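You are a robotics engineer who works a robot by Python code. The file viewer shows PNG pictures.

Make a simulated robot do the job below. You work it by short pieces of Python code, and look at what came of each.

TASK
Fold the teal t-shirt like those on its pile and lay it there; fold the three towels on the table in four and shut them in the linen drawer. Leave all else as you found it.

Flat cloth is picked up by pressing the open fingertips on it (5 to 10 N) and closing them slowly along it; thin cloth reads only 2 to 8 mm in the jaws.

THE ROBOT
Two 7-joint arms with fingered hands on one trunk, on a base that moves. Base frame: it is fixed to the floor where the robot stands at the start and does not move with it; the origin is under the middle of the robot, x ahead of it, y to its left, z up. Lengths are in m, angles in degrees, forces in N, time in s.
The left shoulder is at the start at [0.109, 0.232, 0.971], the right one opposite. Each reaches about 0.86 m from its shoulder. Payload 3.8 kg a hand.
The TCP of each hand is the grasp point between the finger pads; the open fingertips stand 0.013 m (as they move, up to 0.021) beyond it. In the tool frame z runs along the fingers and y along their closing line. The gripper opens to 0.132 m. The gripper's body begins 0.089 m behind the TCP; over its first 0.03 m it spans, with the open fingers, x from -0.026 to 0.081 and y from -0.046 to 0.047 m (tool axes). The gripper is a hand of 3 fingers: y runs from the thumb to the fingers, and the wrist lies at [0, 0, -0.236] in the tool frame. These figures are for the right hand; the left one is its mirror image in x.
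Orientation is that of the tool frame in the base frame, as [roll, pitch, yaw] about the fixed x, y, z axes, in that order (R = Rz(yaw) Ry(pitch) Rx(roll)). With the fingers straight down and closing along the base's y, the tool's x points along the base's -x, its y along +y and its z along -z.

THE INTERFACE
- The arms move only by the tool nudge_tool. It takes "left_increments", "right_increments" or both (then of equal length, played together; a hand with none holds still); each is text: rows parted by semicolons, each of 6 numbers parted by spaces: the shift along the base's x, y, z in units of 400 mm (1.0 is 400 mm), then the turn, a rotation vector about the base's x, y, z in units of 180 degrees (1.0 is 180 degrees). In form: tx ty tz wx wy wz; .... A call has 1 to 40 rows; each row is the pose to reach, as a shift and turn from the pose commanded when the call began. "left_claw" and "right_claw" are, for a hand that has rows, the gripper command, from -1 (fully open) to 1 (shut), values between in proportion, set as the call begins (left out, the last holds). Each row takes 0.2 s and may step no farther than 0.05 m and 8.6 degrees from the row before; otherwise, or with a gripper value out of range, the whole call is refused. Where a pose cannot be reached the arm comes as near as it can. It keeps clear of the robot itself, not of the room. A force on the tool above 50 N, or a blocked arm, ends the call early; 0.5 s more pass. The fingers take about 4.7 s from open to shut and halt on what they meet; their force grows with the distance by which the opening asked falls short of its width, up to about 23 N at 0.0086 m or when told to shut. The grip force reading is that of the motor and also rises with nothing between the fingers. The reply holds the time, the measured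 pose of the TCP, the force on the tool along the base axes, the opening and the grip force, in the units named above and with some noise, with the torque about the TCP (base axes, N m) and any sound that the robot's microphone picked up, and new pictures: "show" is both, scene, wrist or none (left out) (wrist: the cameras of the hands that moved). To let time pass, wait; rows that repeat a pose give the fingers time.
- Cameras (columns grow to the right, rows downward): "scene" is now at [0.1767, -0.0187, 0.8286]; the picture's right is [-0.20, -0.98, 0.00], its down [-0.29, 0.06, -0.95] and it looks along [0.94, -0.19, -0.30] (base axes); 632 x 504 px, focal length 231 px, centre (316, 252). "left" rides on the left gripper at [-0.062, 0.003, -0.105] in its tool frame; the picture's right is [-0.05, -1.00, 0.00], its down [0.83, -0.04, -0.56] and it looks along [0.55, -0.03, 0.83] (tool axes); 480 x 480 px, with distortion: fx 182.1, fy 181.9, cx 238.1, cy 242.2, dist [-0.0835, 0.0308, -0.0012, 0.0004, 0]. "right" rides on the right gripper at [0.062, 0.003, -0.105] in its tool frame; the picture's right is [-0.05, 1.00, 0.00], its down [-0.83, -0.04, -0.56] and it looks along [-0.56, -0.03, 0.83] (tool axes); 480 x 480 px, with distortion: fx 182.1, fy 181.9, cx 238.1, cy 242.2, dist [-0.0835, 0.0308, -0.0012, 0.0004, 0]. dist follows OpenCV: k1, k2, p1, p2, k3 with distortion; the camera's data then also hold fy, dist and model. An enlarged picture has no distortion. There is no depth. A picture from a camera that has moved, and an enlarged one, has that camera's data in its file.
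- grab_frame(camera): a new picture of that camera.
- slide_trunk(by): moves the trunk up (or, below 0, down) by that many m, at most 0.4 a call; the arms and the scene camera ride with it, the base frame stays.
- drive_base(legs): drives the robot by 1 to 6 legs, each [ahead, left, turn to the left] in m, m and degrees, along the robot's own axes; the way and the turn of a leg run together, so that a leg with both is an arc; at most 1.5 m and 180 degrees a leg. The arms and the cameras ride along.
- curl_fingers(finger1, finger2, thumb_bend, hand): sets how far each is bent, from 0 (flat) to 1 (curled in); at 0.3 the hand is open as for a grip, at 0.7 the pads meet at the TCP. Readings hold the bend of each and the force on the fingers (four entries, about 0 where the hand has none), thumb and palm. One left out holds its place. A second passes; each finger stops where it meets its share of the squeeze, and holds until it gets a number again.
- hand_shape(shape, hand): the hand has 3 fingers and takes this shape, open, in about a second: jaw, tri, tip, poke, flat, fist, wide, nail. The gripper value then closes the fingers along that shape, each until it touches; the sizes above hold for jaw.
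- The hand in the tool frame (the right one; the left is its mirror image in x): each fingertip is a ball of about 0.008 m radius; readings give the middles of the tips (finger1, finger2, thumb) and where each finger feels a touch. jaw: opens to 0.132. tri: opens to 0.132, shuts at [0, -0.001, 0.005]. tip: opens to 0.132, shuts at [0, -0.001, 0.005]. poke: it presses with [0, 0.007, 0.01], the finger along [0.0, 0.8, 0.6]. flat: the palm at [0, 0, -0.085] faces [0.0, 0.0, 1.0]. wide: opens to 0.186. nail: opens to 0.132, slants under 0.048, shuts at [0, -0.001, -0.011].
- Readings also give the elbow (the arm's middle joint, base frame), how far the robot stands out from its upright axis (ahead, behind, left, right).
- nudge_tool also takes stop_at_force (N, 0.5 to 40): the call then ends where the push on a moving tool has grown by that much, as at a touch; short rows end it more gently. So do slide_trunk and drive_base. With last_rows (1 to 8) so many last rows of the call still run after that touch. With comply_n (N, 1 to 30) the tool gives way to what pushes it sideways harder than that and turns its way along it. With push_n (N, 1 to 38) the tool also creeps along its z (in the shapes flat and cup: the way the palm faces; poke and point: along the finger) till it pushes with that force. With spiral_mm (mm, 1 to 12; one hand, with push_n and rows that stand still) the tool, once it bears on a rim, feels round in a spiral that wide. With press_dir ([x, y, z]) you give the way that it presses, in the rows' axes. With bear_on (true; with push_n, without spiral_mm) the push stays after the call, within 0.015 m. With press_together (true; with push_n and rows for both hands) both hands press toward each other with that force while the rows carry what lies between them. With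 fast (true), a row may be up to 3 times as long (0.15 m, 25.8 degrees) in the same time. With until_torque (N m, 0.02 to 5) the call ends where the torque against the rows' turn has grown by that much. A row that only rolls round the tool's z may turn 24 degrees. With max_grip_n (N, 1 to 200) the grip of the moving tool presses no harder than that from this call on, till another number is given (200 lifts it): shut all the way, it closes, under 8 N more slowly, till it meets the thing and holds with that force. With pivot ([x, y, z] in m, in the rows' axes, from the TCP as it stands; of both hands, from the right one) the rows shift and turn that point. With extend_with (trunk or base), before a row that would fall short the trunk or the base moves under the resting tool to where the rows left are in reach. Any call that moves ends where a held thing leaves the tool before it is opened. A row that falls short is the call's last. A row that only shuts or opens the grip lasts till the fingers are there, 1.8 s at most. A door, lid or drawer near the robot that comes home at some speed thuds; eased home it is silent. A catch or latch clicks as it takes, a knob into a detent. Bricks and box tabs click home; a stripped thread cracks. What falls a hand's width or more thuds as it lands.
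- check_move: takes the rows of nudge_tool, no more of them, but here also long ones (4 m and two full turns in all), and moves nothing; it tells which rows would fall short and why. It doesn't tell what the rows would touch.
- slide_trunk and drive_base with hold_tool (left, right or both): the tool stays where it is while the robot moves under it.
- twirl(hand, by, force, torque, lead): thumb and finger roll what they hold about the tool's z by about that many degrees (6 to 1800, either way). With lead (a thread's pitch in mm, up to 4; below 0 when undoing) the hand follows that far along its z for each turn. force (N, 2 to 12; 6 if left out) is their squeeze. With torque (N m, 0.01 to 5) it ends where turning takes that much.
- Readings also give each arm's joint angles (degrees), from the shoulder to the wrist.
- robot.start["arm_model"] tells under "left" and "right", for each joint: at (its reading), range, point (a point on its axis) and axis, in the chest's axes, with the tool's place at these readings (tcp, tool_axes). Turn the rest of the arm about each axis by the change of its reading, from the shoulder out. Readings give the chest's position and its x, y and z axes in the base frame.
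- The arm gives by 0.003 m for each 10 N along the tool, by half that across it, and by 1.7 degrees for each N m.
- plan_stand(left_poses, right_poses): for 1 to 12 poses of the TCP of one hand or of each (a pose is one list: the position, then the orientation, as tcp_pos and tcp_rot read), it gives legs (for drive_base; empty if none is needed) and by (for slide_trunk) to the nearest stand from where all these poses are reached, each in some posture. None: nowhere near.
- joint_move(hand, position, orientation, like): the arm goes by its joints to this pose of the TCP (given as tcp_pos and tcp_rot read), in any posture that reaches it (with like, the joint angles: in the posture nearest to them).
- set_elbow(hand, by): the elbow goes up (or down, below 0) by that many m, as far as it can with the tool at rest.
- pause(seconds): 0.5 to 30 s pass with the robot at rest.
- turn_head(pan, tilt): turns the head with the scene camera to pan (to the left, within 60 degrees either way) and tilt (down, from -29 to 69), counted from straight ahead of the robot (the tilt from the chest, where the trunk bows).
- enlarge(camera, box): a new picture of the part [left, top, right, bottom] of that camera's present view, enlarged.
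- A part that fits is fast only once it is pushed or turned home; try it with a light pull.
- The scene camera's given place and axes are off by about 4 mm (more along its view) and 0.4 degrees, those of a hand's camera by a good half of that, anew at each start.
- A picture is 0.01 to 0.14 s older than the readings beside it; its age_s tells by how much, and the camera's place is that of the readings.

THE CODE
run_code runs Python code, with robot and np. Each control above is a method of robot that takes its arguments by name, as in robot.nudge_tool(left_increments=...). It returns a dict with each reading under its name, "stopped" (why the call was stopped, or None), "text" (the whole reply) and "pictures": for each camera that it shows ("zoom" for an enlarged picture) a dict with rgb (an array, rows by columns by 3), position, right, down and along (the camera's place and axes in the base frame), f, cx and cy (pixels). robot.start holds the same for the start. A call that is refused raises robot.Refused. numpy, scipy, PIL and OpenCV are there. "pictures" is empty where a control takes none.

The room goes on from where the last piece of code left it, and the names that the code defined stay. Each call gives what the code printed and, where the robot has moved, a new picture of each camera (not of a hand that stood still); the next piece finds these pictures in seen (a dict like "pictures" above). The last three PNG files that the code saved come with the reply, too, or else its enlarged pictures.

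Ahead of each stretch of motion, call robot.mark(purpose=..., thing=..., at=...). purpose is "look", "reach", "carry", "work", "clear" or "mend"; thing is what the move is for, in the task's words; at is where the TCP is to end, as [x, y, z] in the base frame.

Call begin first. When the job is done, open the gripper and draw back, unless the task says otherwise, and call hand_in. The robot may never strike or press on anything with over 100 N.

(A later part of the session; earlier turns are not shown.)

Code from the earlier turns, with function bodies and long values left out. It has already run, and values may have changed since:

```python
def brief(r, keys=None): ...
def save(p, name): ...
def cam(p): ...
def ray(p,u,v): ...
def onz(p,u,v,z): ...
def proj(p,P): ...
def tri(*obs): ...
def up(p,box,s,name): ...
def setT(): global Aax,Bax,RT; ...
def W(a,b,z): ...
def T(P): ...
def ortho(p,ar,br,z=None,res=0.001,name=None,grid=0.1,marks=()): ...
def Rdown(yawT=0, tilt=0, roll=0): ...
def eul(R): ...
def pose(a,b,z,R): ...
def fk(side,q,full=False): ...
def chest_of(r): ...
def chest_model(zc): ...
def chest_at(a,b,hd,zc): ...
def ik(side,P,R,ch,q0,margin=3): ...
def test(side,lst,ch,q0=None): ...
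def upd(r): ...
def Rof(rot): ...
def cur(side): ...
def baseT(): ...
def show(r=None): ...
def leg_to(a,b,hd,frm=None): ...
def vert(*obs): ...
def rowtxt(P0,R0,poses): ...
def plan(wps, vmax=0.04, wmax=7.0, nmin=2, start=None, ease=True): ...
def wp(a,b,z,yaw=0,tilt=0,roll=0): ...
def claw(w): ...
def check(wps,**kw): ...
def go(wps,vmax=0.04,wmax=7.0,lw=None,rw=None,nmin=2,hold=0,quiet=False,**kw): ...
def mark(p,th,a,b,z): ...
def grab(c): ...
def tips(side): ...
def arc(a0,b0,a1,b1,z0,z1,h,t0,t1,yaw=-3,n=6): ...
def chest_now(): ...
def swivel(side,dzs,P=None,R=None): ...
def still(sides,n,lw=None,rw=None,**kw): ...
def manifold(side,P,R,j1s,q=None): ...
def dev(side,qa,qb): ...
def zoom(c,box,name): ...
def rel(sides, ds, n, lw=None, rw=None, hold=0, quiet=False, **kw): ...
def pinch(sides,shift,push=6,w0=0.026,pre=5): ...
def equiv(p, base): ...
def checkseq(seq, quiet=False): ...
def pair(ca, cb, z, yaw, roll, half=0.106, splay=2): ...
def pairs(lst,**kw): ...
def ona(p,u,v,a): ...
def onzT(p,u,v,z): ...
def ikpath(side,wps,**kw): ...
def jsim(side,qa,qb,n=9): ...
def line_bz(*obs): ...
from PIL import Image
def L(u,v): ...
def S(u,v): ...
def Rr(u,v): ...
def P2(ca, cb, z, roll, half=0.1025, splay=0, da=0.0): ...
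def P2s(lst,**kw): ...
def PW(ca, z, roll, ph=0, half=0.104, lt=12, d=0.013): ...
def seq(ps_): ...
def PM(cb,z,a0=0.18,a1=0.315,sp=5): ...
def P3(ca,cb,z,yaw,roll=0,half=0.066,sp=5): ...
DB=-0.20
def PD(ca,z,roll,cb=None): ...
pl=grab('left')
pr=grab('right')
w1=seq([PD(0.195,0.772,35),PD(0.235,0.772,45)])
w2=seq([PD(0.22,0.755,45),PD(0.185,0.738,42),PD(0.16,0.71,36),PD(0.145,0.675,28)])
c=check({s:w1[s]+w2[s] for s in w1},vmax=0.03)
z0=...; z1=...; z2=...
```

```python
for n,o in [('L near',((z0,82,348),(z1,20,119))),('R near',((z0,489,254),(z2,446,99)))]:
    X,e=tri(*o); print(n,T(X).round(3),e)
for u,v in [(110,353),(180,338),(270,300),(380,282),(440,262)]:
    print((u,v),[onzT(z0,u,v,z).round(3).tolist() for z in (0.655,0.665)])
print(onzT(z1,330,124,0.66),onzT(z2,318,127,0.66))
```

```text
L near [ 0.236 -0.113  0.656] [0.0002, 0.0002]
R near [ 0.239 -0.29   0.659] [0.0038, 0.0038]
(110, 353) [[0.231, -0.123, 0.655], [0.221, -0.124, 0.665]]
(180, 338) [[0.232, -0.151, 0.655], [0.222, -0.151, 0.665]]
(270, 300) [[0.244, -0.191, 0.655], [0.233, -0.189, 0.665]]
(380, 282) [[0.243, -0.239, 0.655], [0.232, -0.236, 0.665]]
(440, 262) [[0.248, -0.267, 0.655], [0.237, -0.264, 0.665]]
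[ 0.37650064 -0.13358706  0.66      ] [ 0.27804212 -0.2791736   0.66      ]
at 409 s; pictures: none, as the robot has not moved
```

```python
w=seq([PD(0.222,0.758,45),PD(0.19,0.751,44),PD(0.165,0.737,40)])
mark('carry','white towel',0.135,DB-0.065,0.675)
go(w,vmax=0.018,wmax=4)
z0=zoom('scene',[225,250,365,345],'z0.png')
z1=zoom('left',[150,125,300,275],'z1.png'); z2=zoom('right',[180,125,330,275],'z2.png')
```

```text
EXTRA ["left joints allow a turn about the tool's z of: [350.0, -70.0]", "right joints allow a turn about the tool's z of: [240.0, -150.0]"]
t 410.5 stopped: None {}
  left T [ 0.1643 -0.1351  0.7367] z [ 0.64 -0.08 -0.76] y [-0.76 -0.   -0.64] F [ 0.1 -1.1  0.9] w 0.0041 g 22.9 ff [0.0, 0.0, 0.0, 0.0, 0.0, 0.0] q [114, 20, -123, 112, -148, 68, 144]
  right T [ 0.1651 -0.2645  0.7371] z [ 0.65  0.09 -0.76] y [-0.76  0.   -0.65] F [0.8 1.3 0.2] w 0.0066 g 23.3 ff [0.1, 0.1, 0.0, 0.0, 0.1, 0.0] q [63, 56, -78, 126, 11, -74, -85]
  base [-0.294 -0.122 -0.4  ] chest [0.0618, 0.2296, 1.1288] trunk [-0.425, 0.056]
at 411 s; pictures: scene, right, left, z0.png, z1.png, z2.png
```

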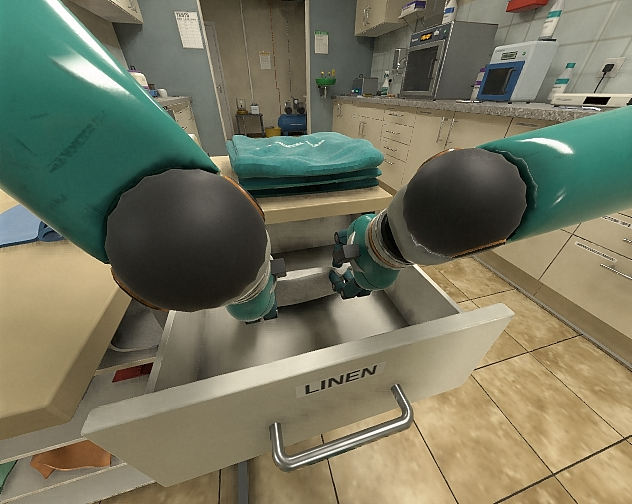

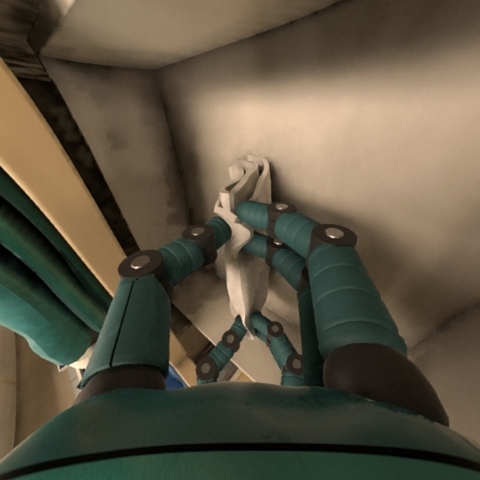

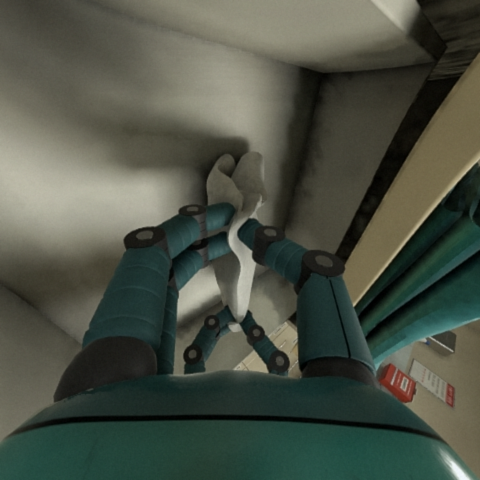

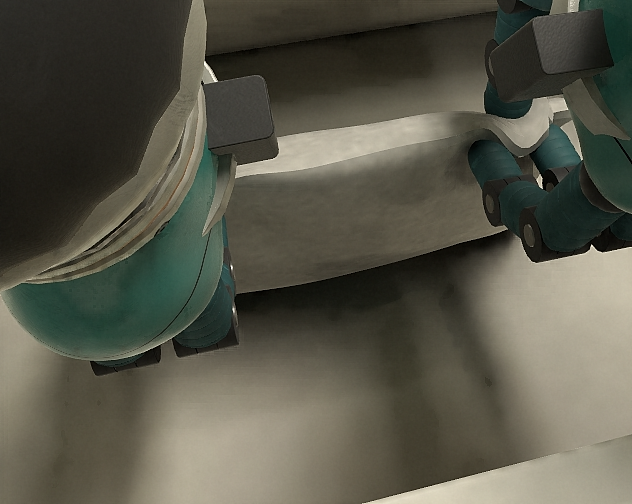

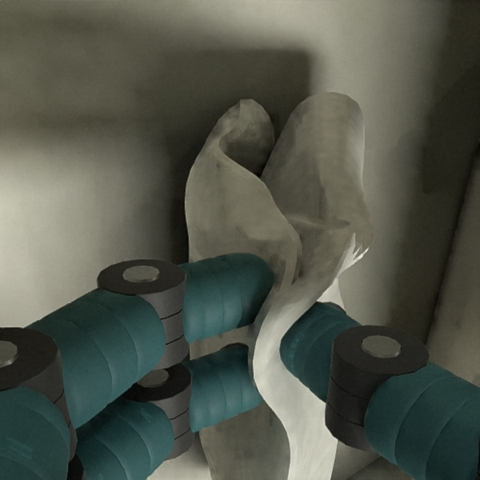

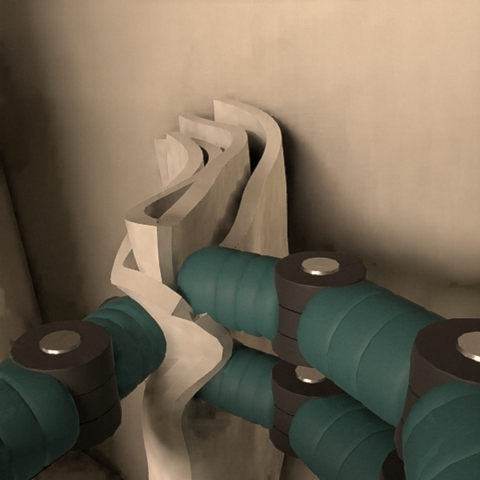

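```python
w=seq([PD(0.143,0.71,31),PD(0.130,0.672,23)])
c=check(w,vmax=0.018,wmax=4)
if 'every row' in c['text']:
    go(w,vmax=0.018,wmax=4)
    z0=zoom('scene',[215,260,385,370],'z0.png')
    z1=zoom('left',[170,110,370,310],'z1.png'); z2=zoom('right',[110,110,310,310],'z2.png')
```

```text
6 rows: every row is in reach
left fingertips at the last pose, as now bent (base frame): [[0.431, 0.083, 0.664], [0.422, 0.061, 0.666], [0.441, 0.066, 0.673]]
right fingertips at the last pose, as now bent (base frame): [[0.376, -0.061, 0.665], [0.384, -0.038, 0.665], [0.396, -0.056, 0.673]]
EXTRA ["left joints allow a turn about the tool's z of: [340.0, -100.0]", "right joints allow a turn about the tool's z of: [260.0, -150.0]"]
t 412.3 stopped: None {}
  left T [ 0.1299 -0.1352  0.6735] z [ 0.4  -0.09 -0.91] y [-0.92  0.   -0.4 ] F [-0.5 -1.1  3.6] w 0.0043 g 22.8 ff [0.0, 0.0, 0.0, 0.0, 0.0, 0.0] q [109, 20, -123, 104, -137, 53, 134]
  right T [ 0.1302 -0.2652  0.6736] z [ 0.39  0.09 -0.92] y [-0.92  0.   -0.39] F [0.1 1.7 2.8] w 0.0065 g 22.7 ff [0.0, 0.1, 0.1, 0.0, 0.0, 0.0] q [64, 54, -79, 118, 29, -68, -91]
  base [-0.294 -0.122 -0.4  ] chest [0.0616, 0.2297, 1.1283] trunk [-0.425, 0.056]
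at 412 s; pictures: scene, right, left, z0.png, z1.png, z2.png
```

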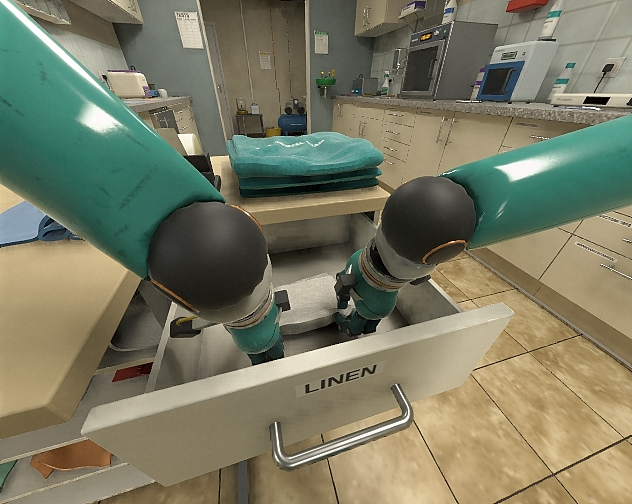

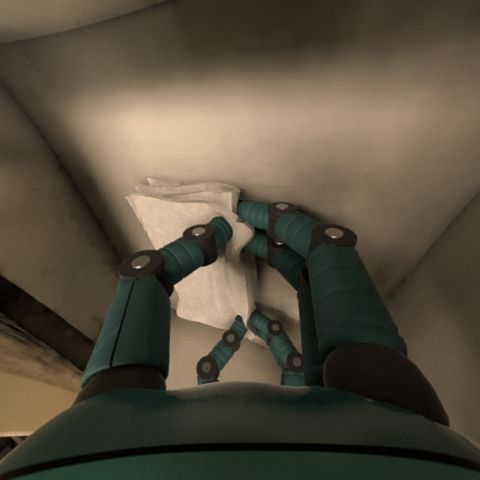

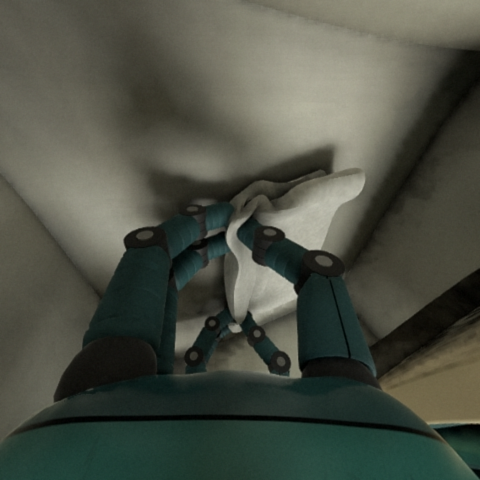

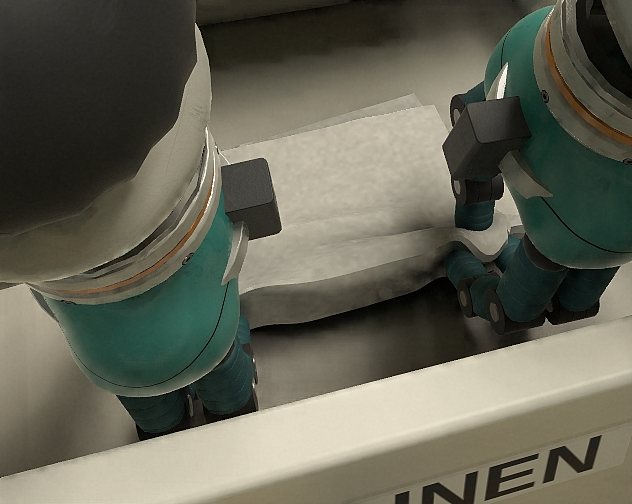

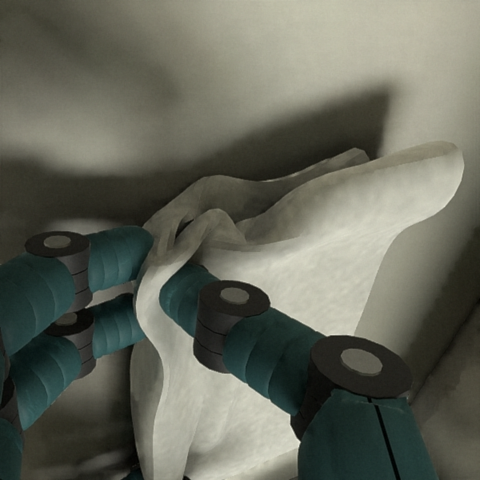

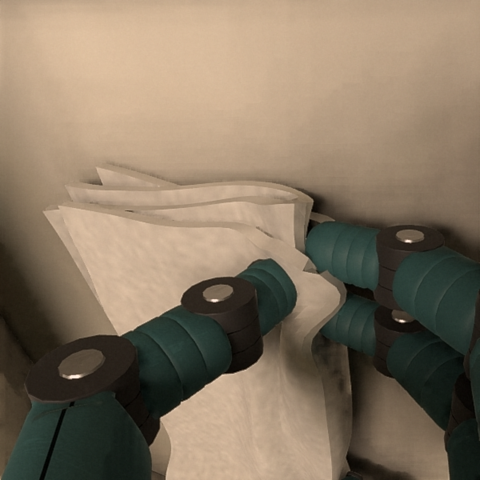

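```python
mark('clear','white towel',0.12,DB-0.075,0.90)
go(seq([PD(0.127,0.680,23)]),nmin=4,lw=0.032,rw=0.032,quiet=True)
w=seq([P3(0.112,DB,0.715,90,17,half=0.068),P3(0.11,DB,0.80,90,12,half=0.072),P3(0.12,DB,0.88,90,8,half=0.08,sp=2)])
go(w,vmax=0.03)
ps=grab('scene'); pl=grab('left'); pr=grab('right')
ims=[ortho(p,(0.0,0.34),(-0.38,-0.03),0.655,0.001,None,0.05) for p in (ps,pl,pr)]
Image.fromarray(np.hstack(ims)).save('o.png')
z0=zoom('scene',[215,255,385,365],'z0.png')
```

```text
EXTRA ["left joints allow a turn about the tool's z of: [340.0, -100.0]", "right joints allow a turn about the tool's z of: [270.0, -150.0]"]
EXTRA ["left joints allow a turn about the tool's z of: [270.0, -120.0]", "right joints allow a turn about the tool's z of: [280.0, -70.0]"]
t 415.7 stopped: None {}
  left T [ 0.1194 -0.1203  0.8801] z [ 0.14 -0.03 -0.99] y [-0.99  0.   -0.14] F [-0.1  0.2  0.4] w 0.0325 g 0.0 ff [0.1, 0.0, 0.0, 0.0, 0.0, 0.1] q [135, 38, -112, 114, -82, 52, 98]
  right T [ 0.1197 -0.2802  0.8796] z [ 0.14  0.03 -0.99] y [-0.99 -0.   -0.14] F [0.1 0.4 0.3] w 0.0333 g 0.0 ff [0.1, 0.0, 0.0, 0.0, 0.0, 0.1] q [87, 66, -64, 128, 79, -87, -100]
  base [-0.294 -0.122 -0.4  ] chest [0.0621, 0.2294, 1.1278] trunk [-0.425, 0.056]
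at 416 s; pictures: scene, right, left, o.png, z0.png
```

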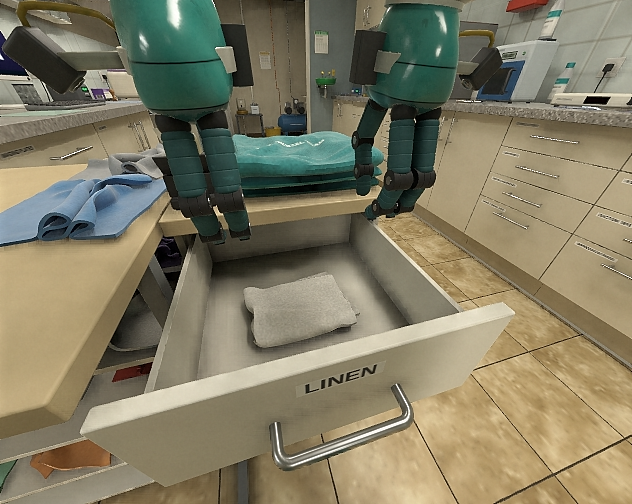

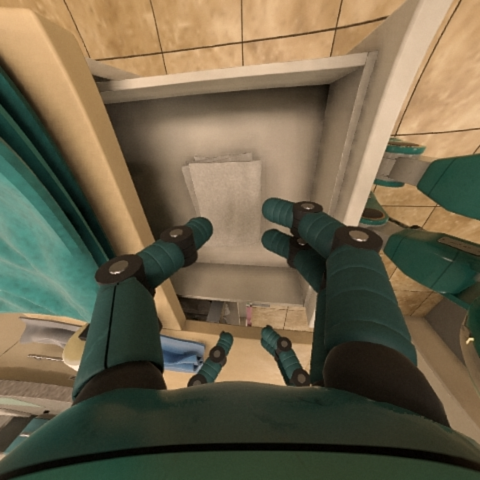

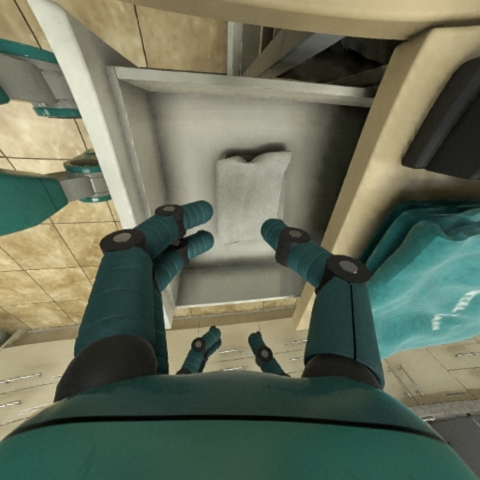

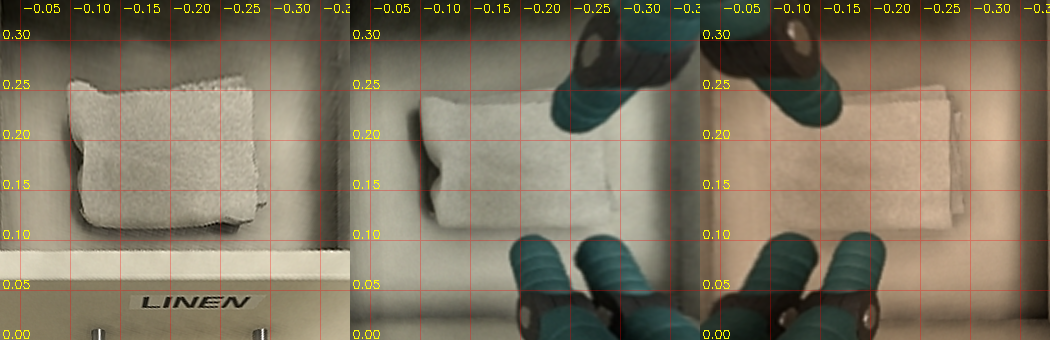

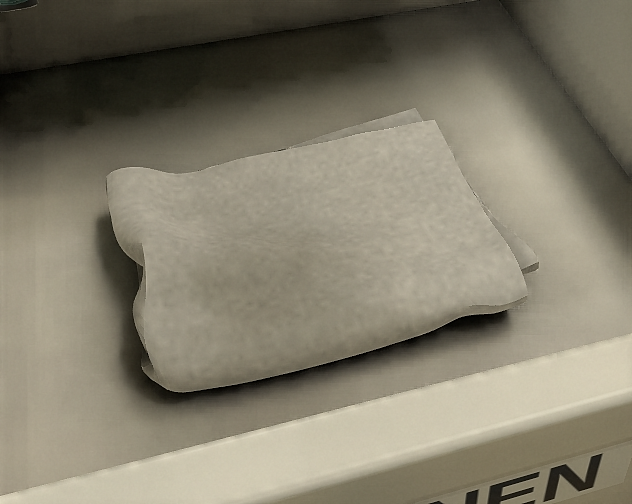

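```python
BB=(-0.175,0.27,0)
t=checkseq([(BB,{'left':wp(0.255,0.22,1.02,0,3),'right':wp(0.45,0.23,1.02,0,-3)}),
          (BB,{'left':wp(0.255,0.20,0.835,0,3),'right':wp(0.45,0.215,0.835,0,-3)})])
def Q2(ca,cb,z,roll,half=0.097,sp=3): return pair(ca,cb,z,-90,roll,half=half,splay=sp)
E=0.28; CB=0.39
sq=[(BB,pair(0.35,0.21,1.02,0,0,half=0.097,splay=3)),(BB,pair(0.32,0.25,1.12,-10,5,half=0.097,splay=3)),(BB,pair(0.29,0.33,1.19,-50,12,half=0.097,splay=3)),(BB,Q2(E-0.01,CB,1.17,15)),(BB,Q2(E+0.13,CB,1.058,15)),(BB,Q2(E+0.195,CB,0.99,18)),(BB,Q2(E+0.088,CB,0.9,30)),(BB,Q2(E+0.035,CB,0.85,38))]
t=checkseq(sq)
pl=grab('left'); Image.fromarray(pl['rgb']).resize((960,960)).save('l.png')
z0=zoom('scene',[0,230,260,504],'z0.png')
```

```text
every row is in reach
left hand would fall short: row 4, 5, 6, 7, 8 (row 4: joint 1, 7 at its end (1 is at the shoulder); short by 0.015 m and 57.0 degrees; another posture of the arm reaches the last pose; with extend_with the robot looks for a place from which the rows are in reach)
right hand would fall short: row 4, 5, 6, 7 (row 4: joint 6, 7 at its end (1 is at the shoulder); short by 0.03 m and 112.0 degrees; the last pose is in reach with the trunk moved by -0.25 m; with extend_with the robot looks for a place from which the rows are in reach)
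at 416 s; pictures: scene, l.png, z0.png
```

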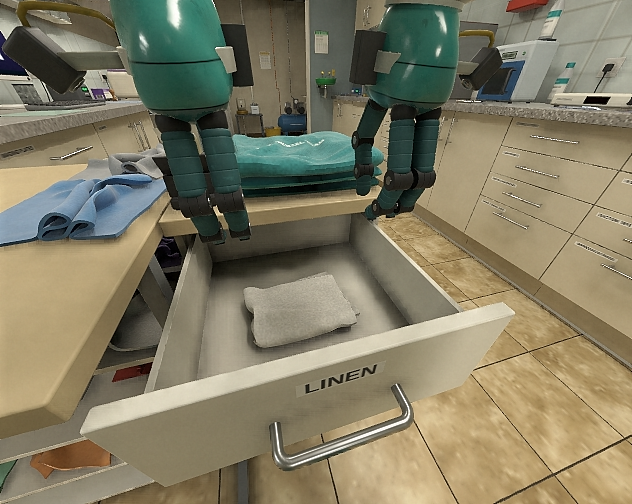

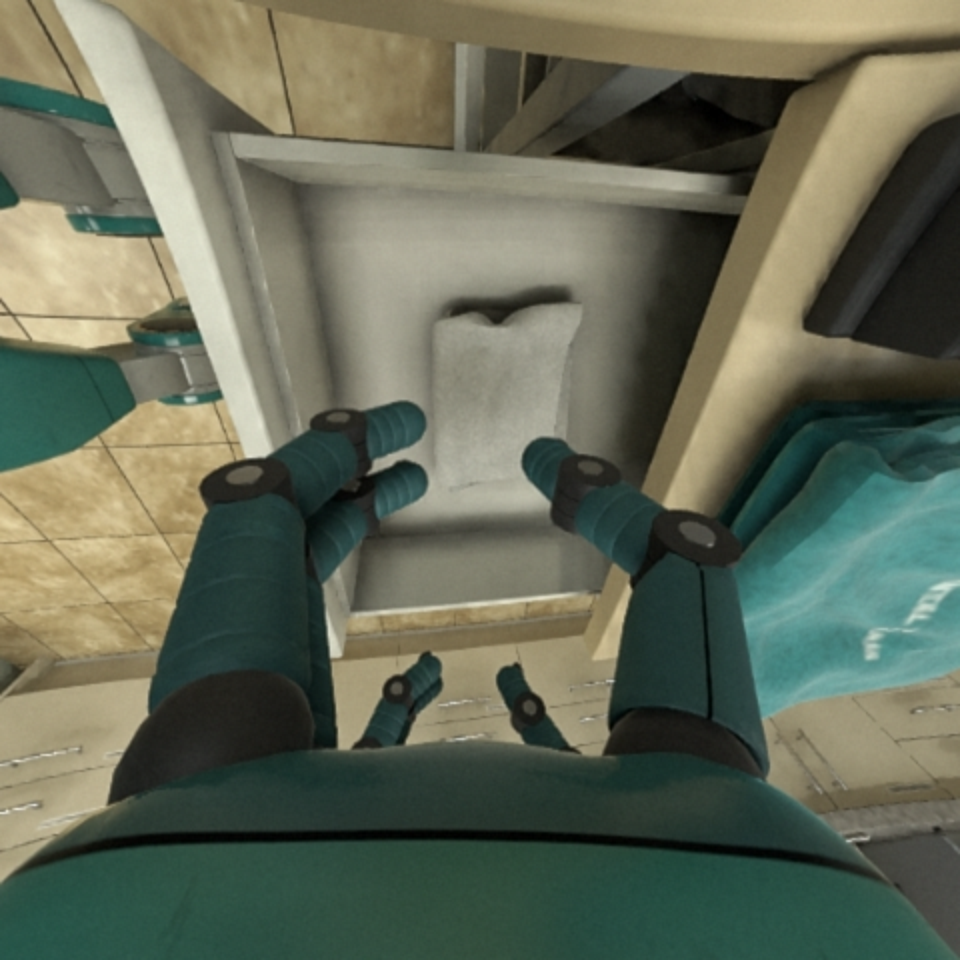

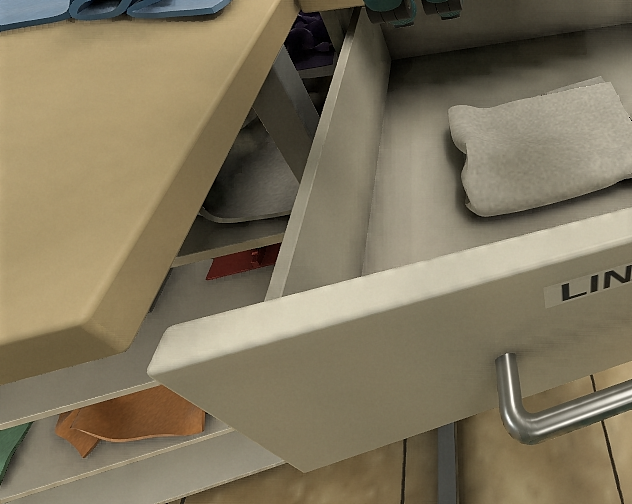

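```python
BB=(-0.175,0.27,0)
el=equiv(wp(0.25,0.235,1.03,0,3),BB); er=equiv(wp(0.445,0.235,1.03,0,-3),BB)
print(T(el[0]),T(er[0]))
wl=[wp(0.115,-0.115,0.97,60,0,-4),el]; wr=[wp(0.17,-0.29,0.99,55,0,-4),wp(0.29,-0.24,1.03,22,-2,0),er]
wl=[wp(0.11,-0.11,0.97,58,0,-4),wp(0.11,-0.125,1.02,24,2,0),el]
ikpath('left',wl); ikpath('right',wr)
c=check({'left':wl,'right':wr})
if 'every row' in c['text']:
    mark('reach','blue towel',0.445,0.235,1.03)
    go({'left':wl,'right':wr},lw=0.03,rw=0.03,quiet=True)
    a0,b0,h0=baseT()
    l1=leg_to(-0.28,0.16,0)
    r=upd(robot.drive_base(legs=[l1,[0.105,0.11,0]])); show(r)
    r=upd(robot.turn_head(pan=5,tilt=18))
```

```text
[ 0.13042977 -0.15985888  1.03      ] [ 0.32542502 -0.16122022  1.03      ]
   ([136, 40, -111, 115, -81, 54, 92], np.float64(0.0))
   ([138, 47, -104, 114, -70, 62, 63], np.float64(0.0))
   ([138, 47, -97, 110, -64, 72, 36], np.float64(0.0))
   ([138, 44, -93, 105, -63, 78, 12], np.float64(0.0))
   ([136, 39, -90, 97, -65, 80, -7], np.float64(0.0))
   ([136, 39, -90, 97, -65, 80, -7], np.float64(0.0))
   ([89, 66, -63, 127, 82, -88, -97], np.float64(0.0))
   ([97, 65, -59, 118, 92, -97, -83], np.float64(0.0))
   ([104, 59, -60, 100, 96, -103, -71], np.float64(0.0))
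   ([112, 43, -64, 66, 93, -106, -65], np.float64(0.0))
   ([119, 25, -67, 38, 91, -105, -55], np.float64(0.0))
   ([120, 21, -67, 31, 91, -105, -54], np.float64(0.0))
14 rows: every row is in reach
left fingertips at the last pose, as now bent (base frame): [[0.445, 0.064, 1.025], [0.422, 0.073, 1.024], [0.415, 0.023, 1.026]]
right fingertips at the last pose, as now bent (base frame): [[0.602, 0.001, 1.025], [0.625, -0.007, 1.024], [0.595, -0.049, 1.026]]
EXTRA ["left joints allow a turn about the tool's z of: [170.0, -210.0]", "right joints allow a turn about the tool's z of: [220.0, -110.0]"]
t 423.8 stopped: None {}
  left T [0.2557 0.242  1.0291] z [ 0.05 -0.   -1.  ] y [ 0.  1. -0.] F [-0.1 -0.1  0.3] w 0.0304 g 0.1 ff [0.1, 0.1, 0.0, 0.0, 0.0, 0.0] q [136, 39, -90, 97, -65, 80, -7]
  right T [0.4503 0.24   1.0297] z [-0.06  0.   -1.  ] y [ 0.01  1.   -0.  ] F [0.4 0.1 0.3] w 0.0306 g 0.0 ff [0.0, 0.0, 0.0, 0.1, 0.1, 0.0] q [121, 22, -69, 31, 93, -104, -54]
  base [-0.174  0.282 -0.6  ] chest [0.3244, 0.5574, 1.1283] trunk [-0.425, 0.056]
at 425 s; pictures: scene, right, left
```

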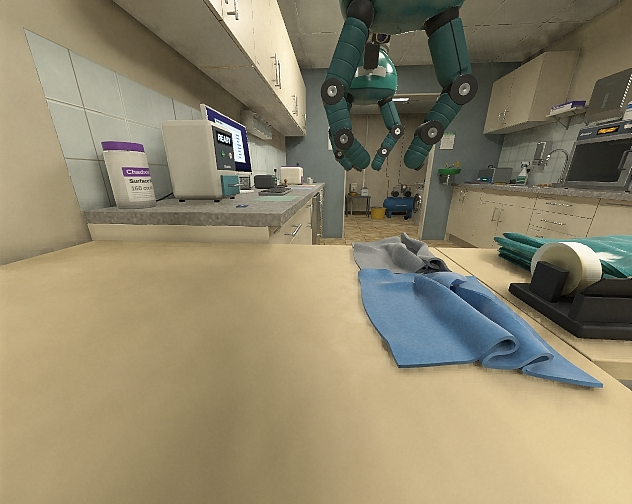

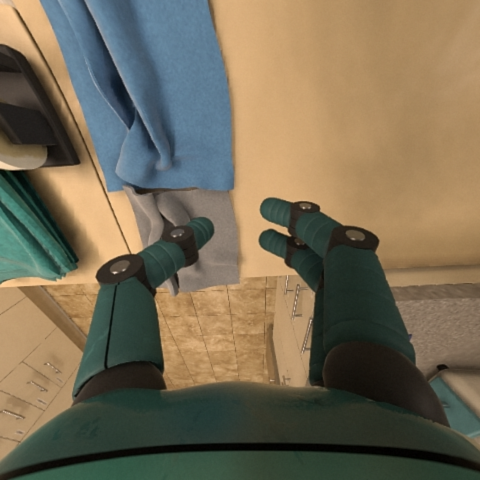

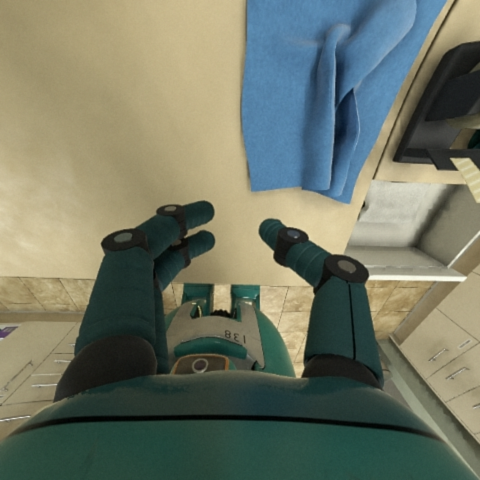

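```python
ps=grab('scene'); pl=grab('left'); pr=grab('right')
ims=[ortho(p,(0.18,0.74),(-0.02,0.30),0.824,0.001,None,0.05) for p in (ps,pl,pr)]
Image.fromarray(np.hstack(ims)).resize((1440,840),Image.LANCZOS).save('o.png')
z0=zoom('scene',[335,220,485,380],'z0.png')
X,e=tri((ps,398,366),(pl,252,191)); print(T(X).round(3),e)
print(onzT(pr,234,190,0.824),onzT(pl,252,191,0.824))
BB=baseT()
sq=[(BB,pair(0.35,0.21,0.84,0,0,half=0.097,splay=3)),(BB,pair(0.35,0.21,1.02,0,0,half=0.097,splay=3)),(BB,pair(0.32,0.25,1.12,-10,5,half=0.097,splay=3)),(BB,pair(0.29,0.33,1.19,-50,12,half=0.097,splay=3)),(BB,Q2(E-0.01,CB,1.17,15)),(BB,Q2(E+0.13,CB,1.058,15)),(BB,Q2(E+0.195,CB,0.99,18)),(BB,Q2(E+0.088,CB,0.9,30)),(BB,Q2(E+0.035,CB,0.85,38))]
t=checkseq(sq)
```

```text
[0.228 0.215 0.817] [0.0013, 0.0013]
[0.4739083  0.23071159 0.824     ] [0.23005369 0.21701035 0.824     ]
every row is in reach
at 425 s; pictures: scene, o.png, z0.png
```

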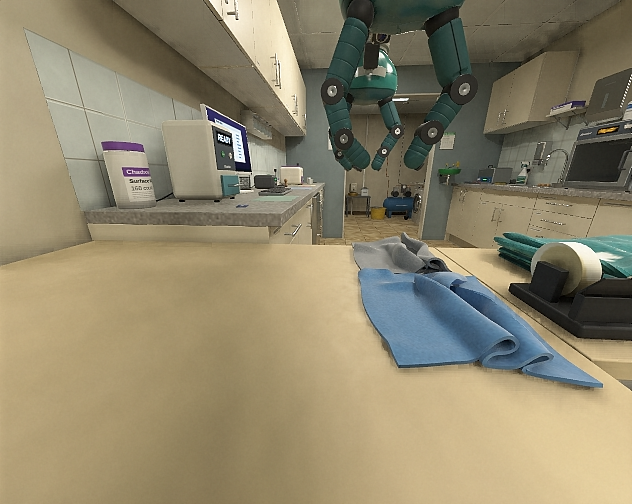

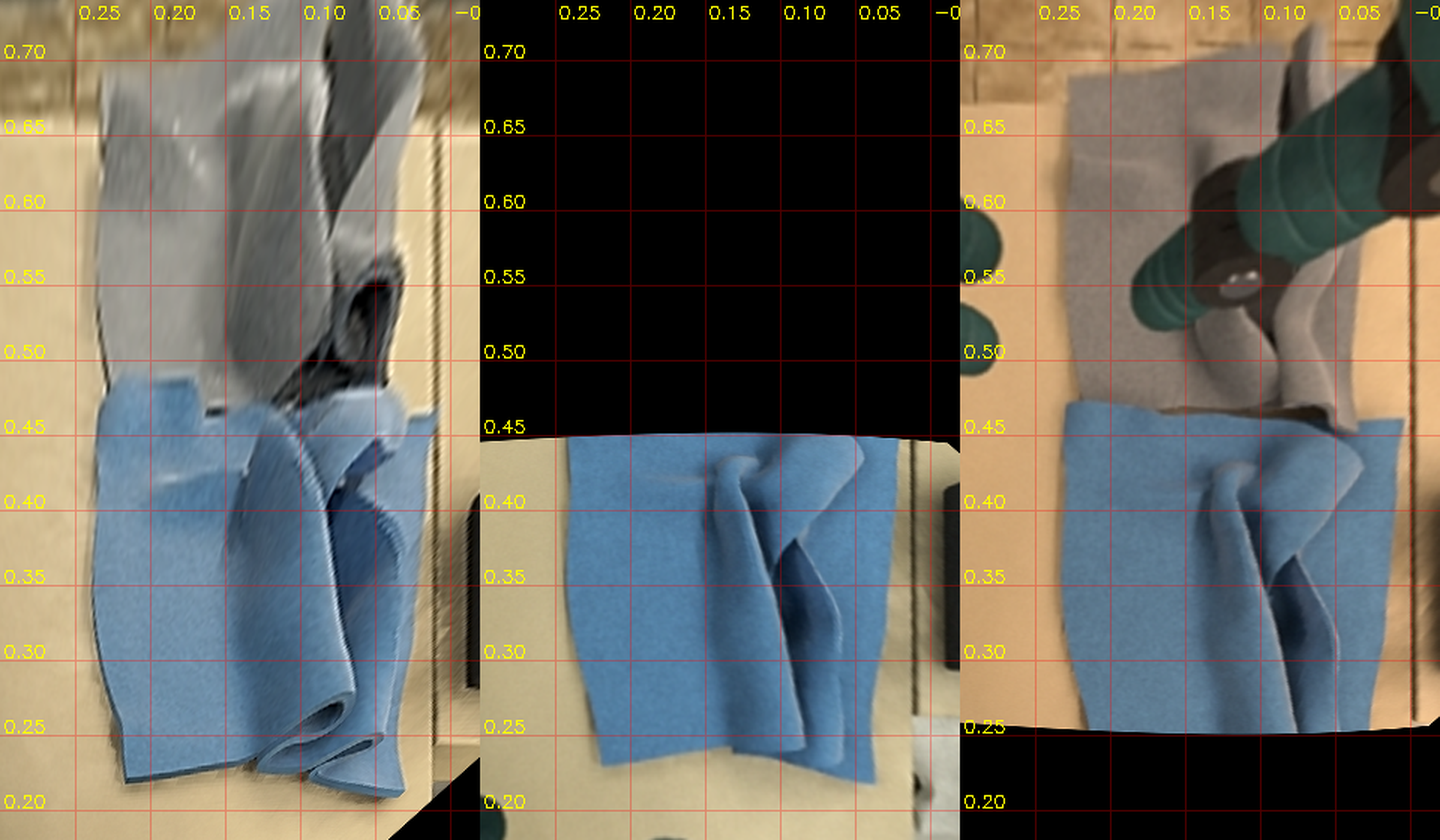

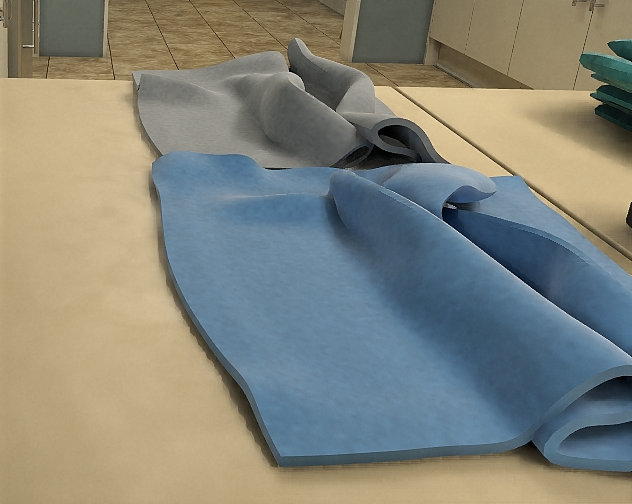

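```python
wl=[wp(0.255,0.20,0.91,8,5),wp(0.257,0.190,0.848,10,5)]
wr=[wp(0.435,0.212,0.91,-2,-5),wp(0.431,0.204,0.848,-3,-5)]
c=check({'left':wl,'right':wr})
if 'every row' in c['text']:
    mark('reach','blue towel',0.431,0.204,0.84)
    go({'left':wl,'right':wr},vmax=0.035)
    pl=grab('left'); pr=grab('right')
    ims=[ortho(p,(0.20,0.50),(0.10,0.30),0.824,0.0005,None,0.05,marks=[t[:2] for t in tips(s)]) for p,s in ((pl,'left'),(pr,'right'))]
    Image.fromarray(np.hstack(ims)).save('o.png')
```

```text
6 rows: every row is in reach
left fingertips at the last pose, as now bent (base frame): [[0.686, 0.346, 0.844], [0.663, 0.351, 0.842], [0.665, 0.302, 0.844]]
right fingertips at the last pose, as now bent (base frame): [[0.834, 0.302, 0.843], [0.856, 0.292, 0.842], [0.826, 0.254, 0.844]]
EXTRA ["left joints allow a turn about the tool's z of: [180.0, -200.0]", "right joints allow a turn about the tool's z of: [210.0, -120.0]"]
t 426.9 stopped: None {}
  left T [0.257  0.1903 0.8475] z [ 0.08  0.02 -1.  ] y [-0.17  0.99  0.  ] F [-0.3 -0.   0.3] w 0.0304 g 0.0 ff [0.0, 0.0, 0.0, 0.0, 0.0, 0.1] q [124, 22, -102, 92, -80, 64, 12]
  right T [0.4306 0.2038 0.848 ] z [-0.09  0.   -1.  ] y [ 0.05  1.   -0.  ] F [ 0.2 -0.   0.5] w 0.0306 g 0.2 ff [0.0, 0.0, 0.1, 0.1, 0.1, 0.0] q [101, 29, -72, 52, 89, -90, -44]
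  base [-0.174  0.282 -0.6  ] chest [0.3235, 0.5574, 1.1294] trunk [-0.425, 0.056]
at 427 s; pictures: scene, right, left, o.png
```

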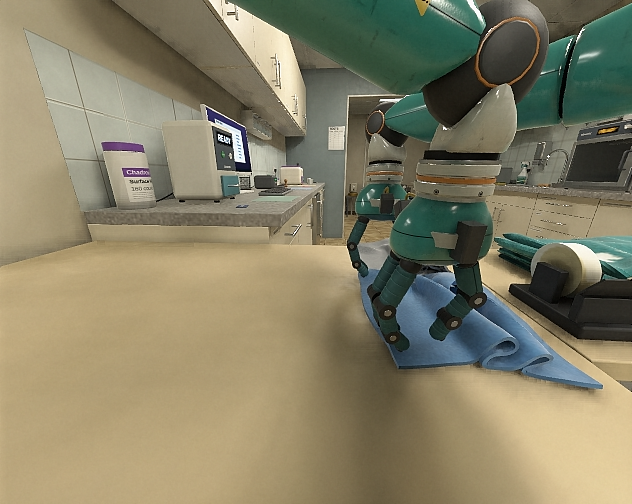

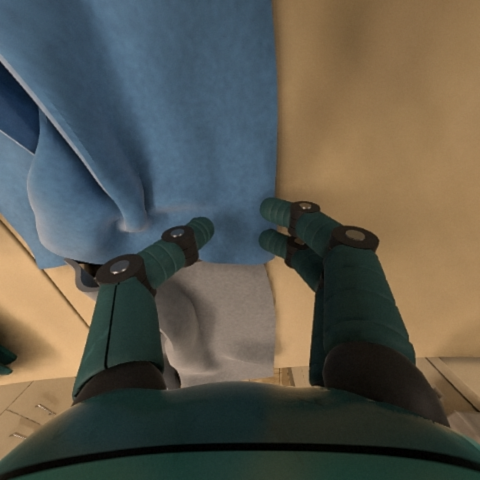

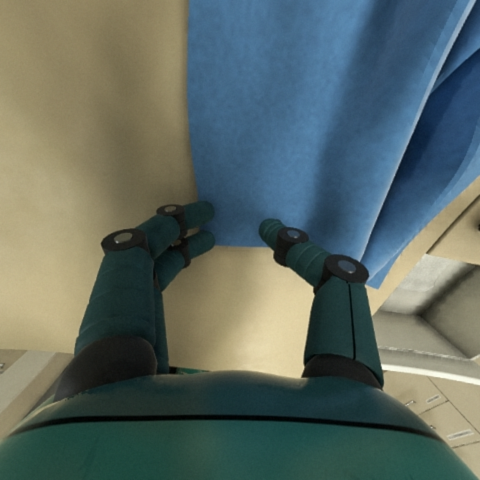

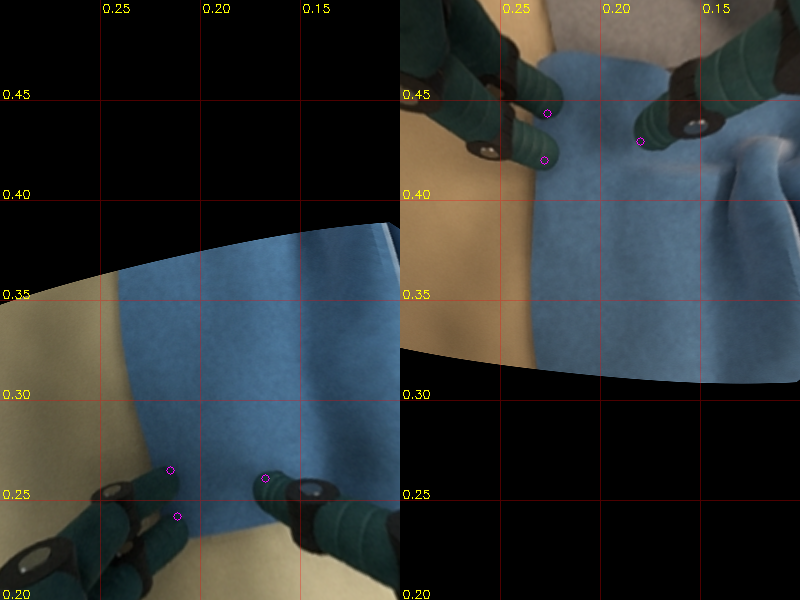

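```python
mark('work','blue towel',0.43,0.201,0.835)
go({'left':[wp(0.257,0.190,0.839,10,5)],'right':[wp(0.430,0.201,0.840,-3,-5)]},quiet=True)
pinch(['left','right'],{},w0=0.03,pre=4)
z1=zoom('left',[130,130,350,350],'z1.png'); z2=zoom('right',[130,130,350,350],'z2.png')
```

```text
EXTRA ["left joints allow a turn about the tool's z of: [180.0, -200.0]", "right joints allow a turn about the tool's z of: [210.0, -120.0]"]
EXTRA ['left_mean force: [0.14, 0.15, 3.48]', 'right_mean force: [0.84, -0.22, 2.52]']
EXTRA ['left_mean force: [0.6, 0.92, 5.41]', 'right_mean force: [0.32, 0.66, 5.5]']
t 432.9 stopped: None {}
  left T [0.2577 0.1894 0.8348] z [ 0.09  0.02 -1.  ] y [-0.17  0.98 -0.  ] F [-0.   1.4  6.1] w 0.0002 g 23.5 ff [0.0, 0.0, 0.1, 0.1, 0.1, 0.0] q [123, 21, -102, 91, -82, 63, 13]
  right T [0.429  0.2022 0.8326] z [-0.09  0.01 -1.  ] y [0.05 1.   0.  ] F [-0.1  0.7  7. ] w 0.0 g 23.1 ff [0.0, 0.0, 0.1, 0.1, 0.0, 0.0] q [99, 29, -72, 52, 88, -89, -44]
  base [-0.174  0.282 -0.6  ] chest [0.3231, 0.558, 1.1297] trunk [-0.425, 0.056]
at 433 s; pictures: scene, right, left, z1.png, z2.png
```

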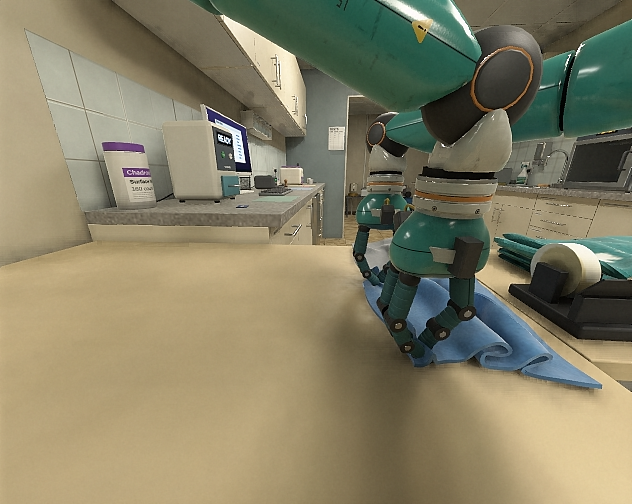

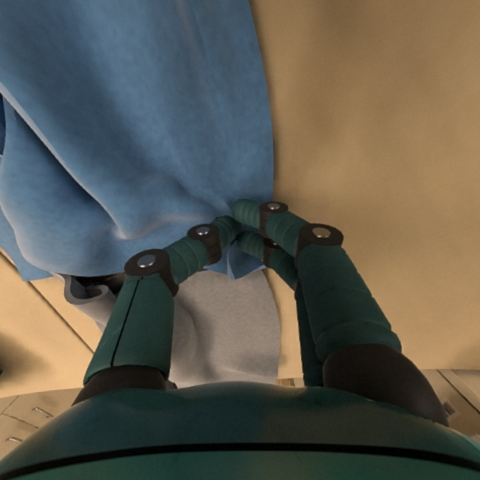

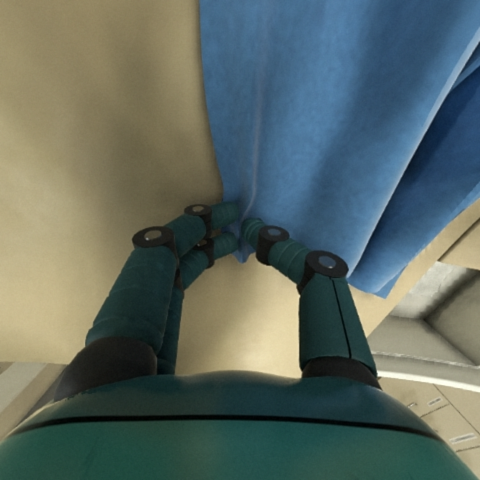

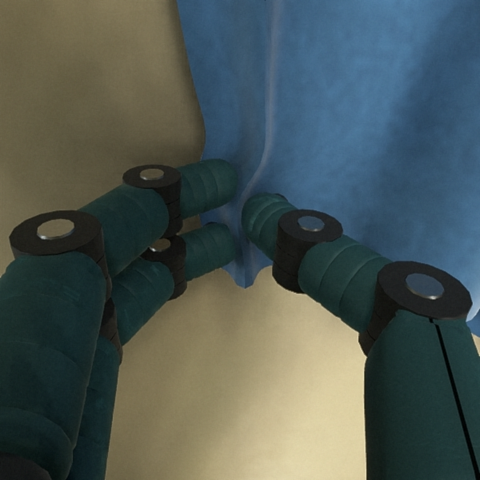

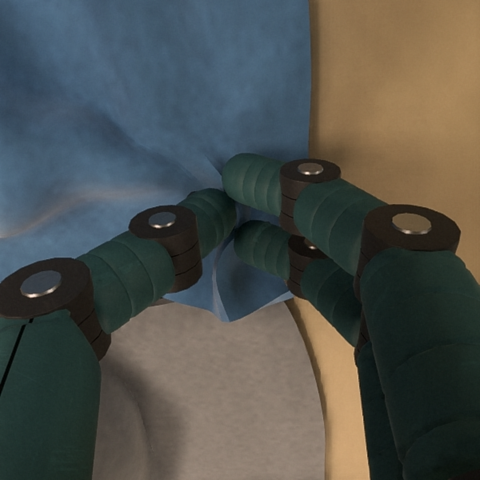

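```python
mark('work','blue towel',0.42,0.21,0.93)
go({'left':[wp(0.250,0.20,0.93,3,5)],'right':[wp(0.423,0.21,0.93,-1,-5)]},vmax=0.035)
z1=zoom('scene',[300,150,560,380],'z1.png')
```

```text
EXTRA ["left joints allow a turn about the tool's z of: [180.0, -220.0]", "right joints allow a turn about the tool's z of: [210.0, -130.0]"]
t 434.7 stopped: None {}
  left T [0.2499 0.2    0.9275] z [ 0.09  0.   -1.  ] y [-0.06  1.   -0.  ] F [1.  0.1 0. ] w 0.0002 g 23.2 ff [0.0, 0.1, 0.1, 0.0, 0.1, 0.0] q [130, 29, -96, 97, -76, 70, 5]
  right T [0.423  0.2095 0.9263] z [-0.08  0.   -1.  ] y [0.02 1.   0.  ] F [-0.4 -0.1  0.1] w 0.0 g 23.2 ff [0.0, 0.1, 0.0, 0.2, 0.0, 0.0] q [106, 32, -68, 57, 90, -98, -42]
  base [-0.174  0.282 -0.6  ] chest [0.3237, 0.5574, 1.1295] trunk [-0.425, 0.056]
at 435 s; pictures: scene, right, left, z1.png
```

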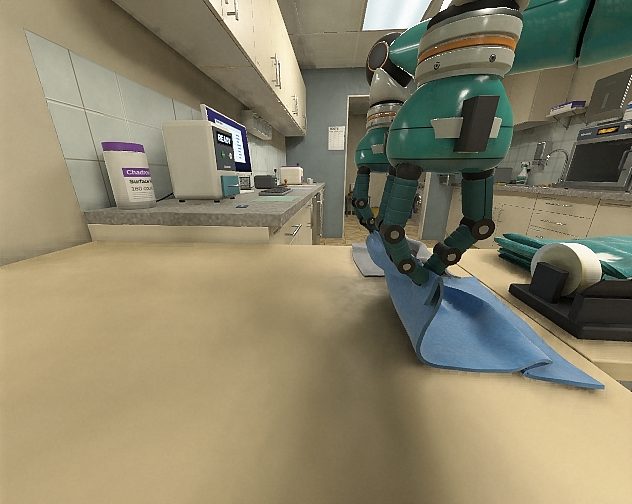

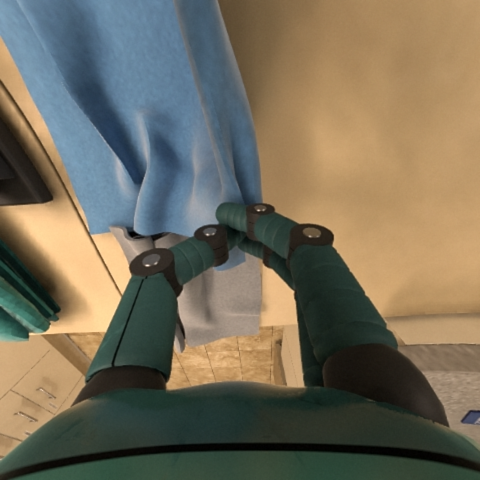

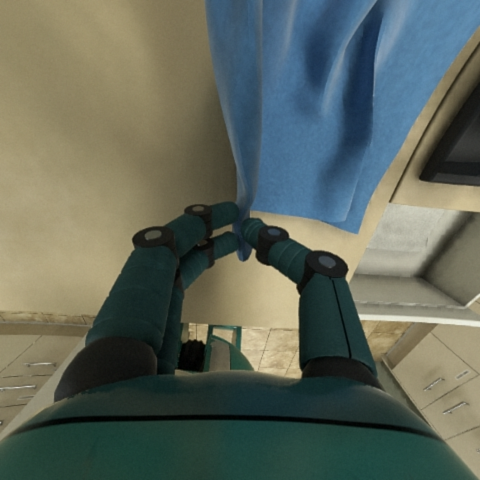

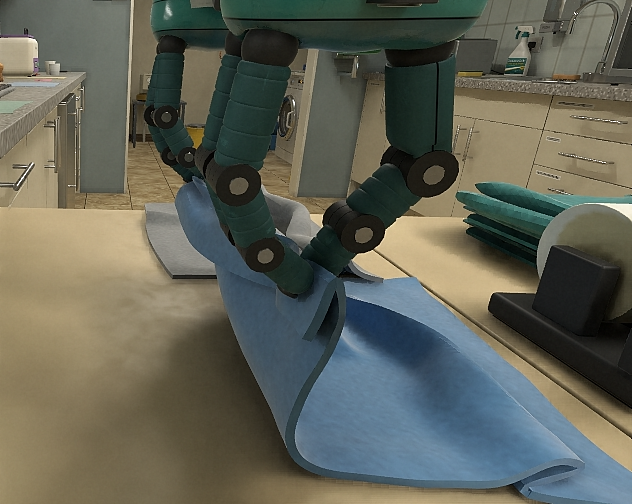

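```python
HB=0.087
def Q2(ca,cb,z,roll,half=None,sp=5): return pair(ca,cb,z,-90,roll,half=half or HB,splay=sp)
E=0.28; CB=0.39
w=seq([pair(0.335,0.215,1.03,0,0,half=HB,splay=5),pair(0.32,0.26,1.13,-10,5,half=HB,splay=5),pair(0.29,0.33,1.19,-50,12,half=HB,splay=5),Q2(E-0.01,CB,1.18,15)])
ikpath('left',w['left']); ikpath('right',w['right'])
c=check(w,vmax=0.035,wmax=6)
if 'every row' in c['text']:
    mark('work','blue towel',E-0.01,CB-HB,1.18)
    go(w,vmax=0.035,wmax=6,hold=2)
    pl=grab('left'); pr=grab('right'); ps=grab('scene')
```

```text
([131, 30, -94, 97, -74, 72, 4], np.float64(0.0))
   ([138, 36, -88, 96, -65, 83, -6], np.float64(0.0))
   ([144, 46, -83, 98, -60, 95, -21], np.float64(0.0))
   ([144, 57, -78, 103, -61, 102, -45], np.float64(0.0))
   ([141, 67, -73, 109, -63, 104, -68], np.float64(0.0))
   ([135, 76, -69, 111, -65, 102, -95], np.float64(0.0))
   ([130, 81, -67, 110, -67, 99, -117], np.float64(0.0))
   ([130, 81, -67, 110, -67, 99, -117], np.float64(0.0))
   ([107, 32, -67, 56, 91, -99, -42], np.float64(0.0))
   ([118, 31, -64, 48, 95, -108, -44], np.float64(0.0))
   ([126, 31, -60, 46, 99, -112, -28], np.float64(0.0))
   ([127, 37, -57, 60, 102, -109, 2], np.float64(0.0))
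   ([127, 42, -57, 75, 103, -105, 32], np.float64(0.0))
   ([129, 43, -58, 86, 103, -103, 61], np.float64(0.0))
   ([132, 41, -61, 92, 103, -103, 84], np.float64(0.0))
   ([132, 41, -61, 92, 103, -103, 84], np.float64(0.0))
21 rows: every row is in reach
left fingertips at the last pose, as now bent (base frame): [[0.789, 0.574, 1.177], [0.796, 0.597, 1.175], [0.777, 0.592, 1.173]]
right fingertips at the last pose, as now bent (base frame): [[0.723, 0.439, 1.179], [0.726, 0.413, 1.176], [0.721, 0.427, 1.178]]
EXTRA ['left_mean force: [-0.58, -1.31, 0.19]', 'right_mean force: [1.02, 1.62, 0.05]', "left joints allow a turn about the tool's z of: [60.0, -300.0]", "right joints allow a turn about the tool's z of: [90.0, -250.0]"]
t 439.4 stopped: None {}
  left T [0.2691 0.4772 1.1797] z [ 0.26 -0.09 -0.96] y [ 0.96 -0.    0.26] F [-0.1 -1.7  0.1] w 0.0 g 22.5 ff [0.0, 0.0, 0.0, 0.1, 0.0, 0.0] q [131, 81, -67, 110, -67, 99, -117]
  right T [0.2698 0.3027 1.1798] z [ 0.26  0.09 -0.96] y [ 0.97 -0.    0.26] F [0.3 1.9 0.1] w 0.0 g 22.7 ff [0.0, 0.1, 0.0, 0.1, 0.1, 0.1] q [137, 43, -68, 92, 108, -98, 82]
  base [-0.174  0.282 -0.6  ] chest [0.324, 0.5574, 1.1285] trunk [-0.425, 0.056]
at 440 s; pictures: scene, right, left
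```

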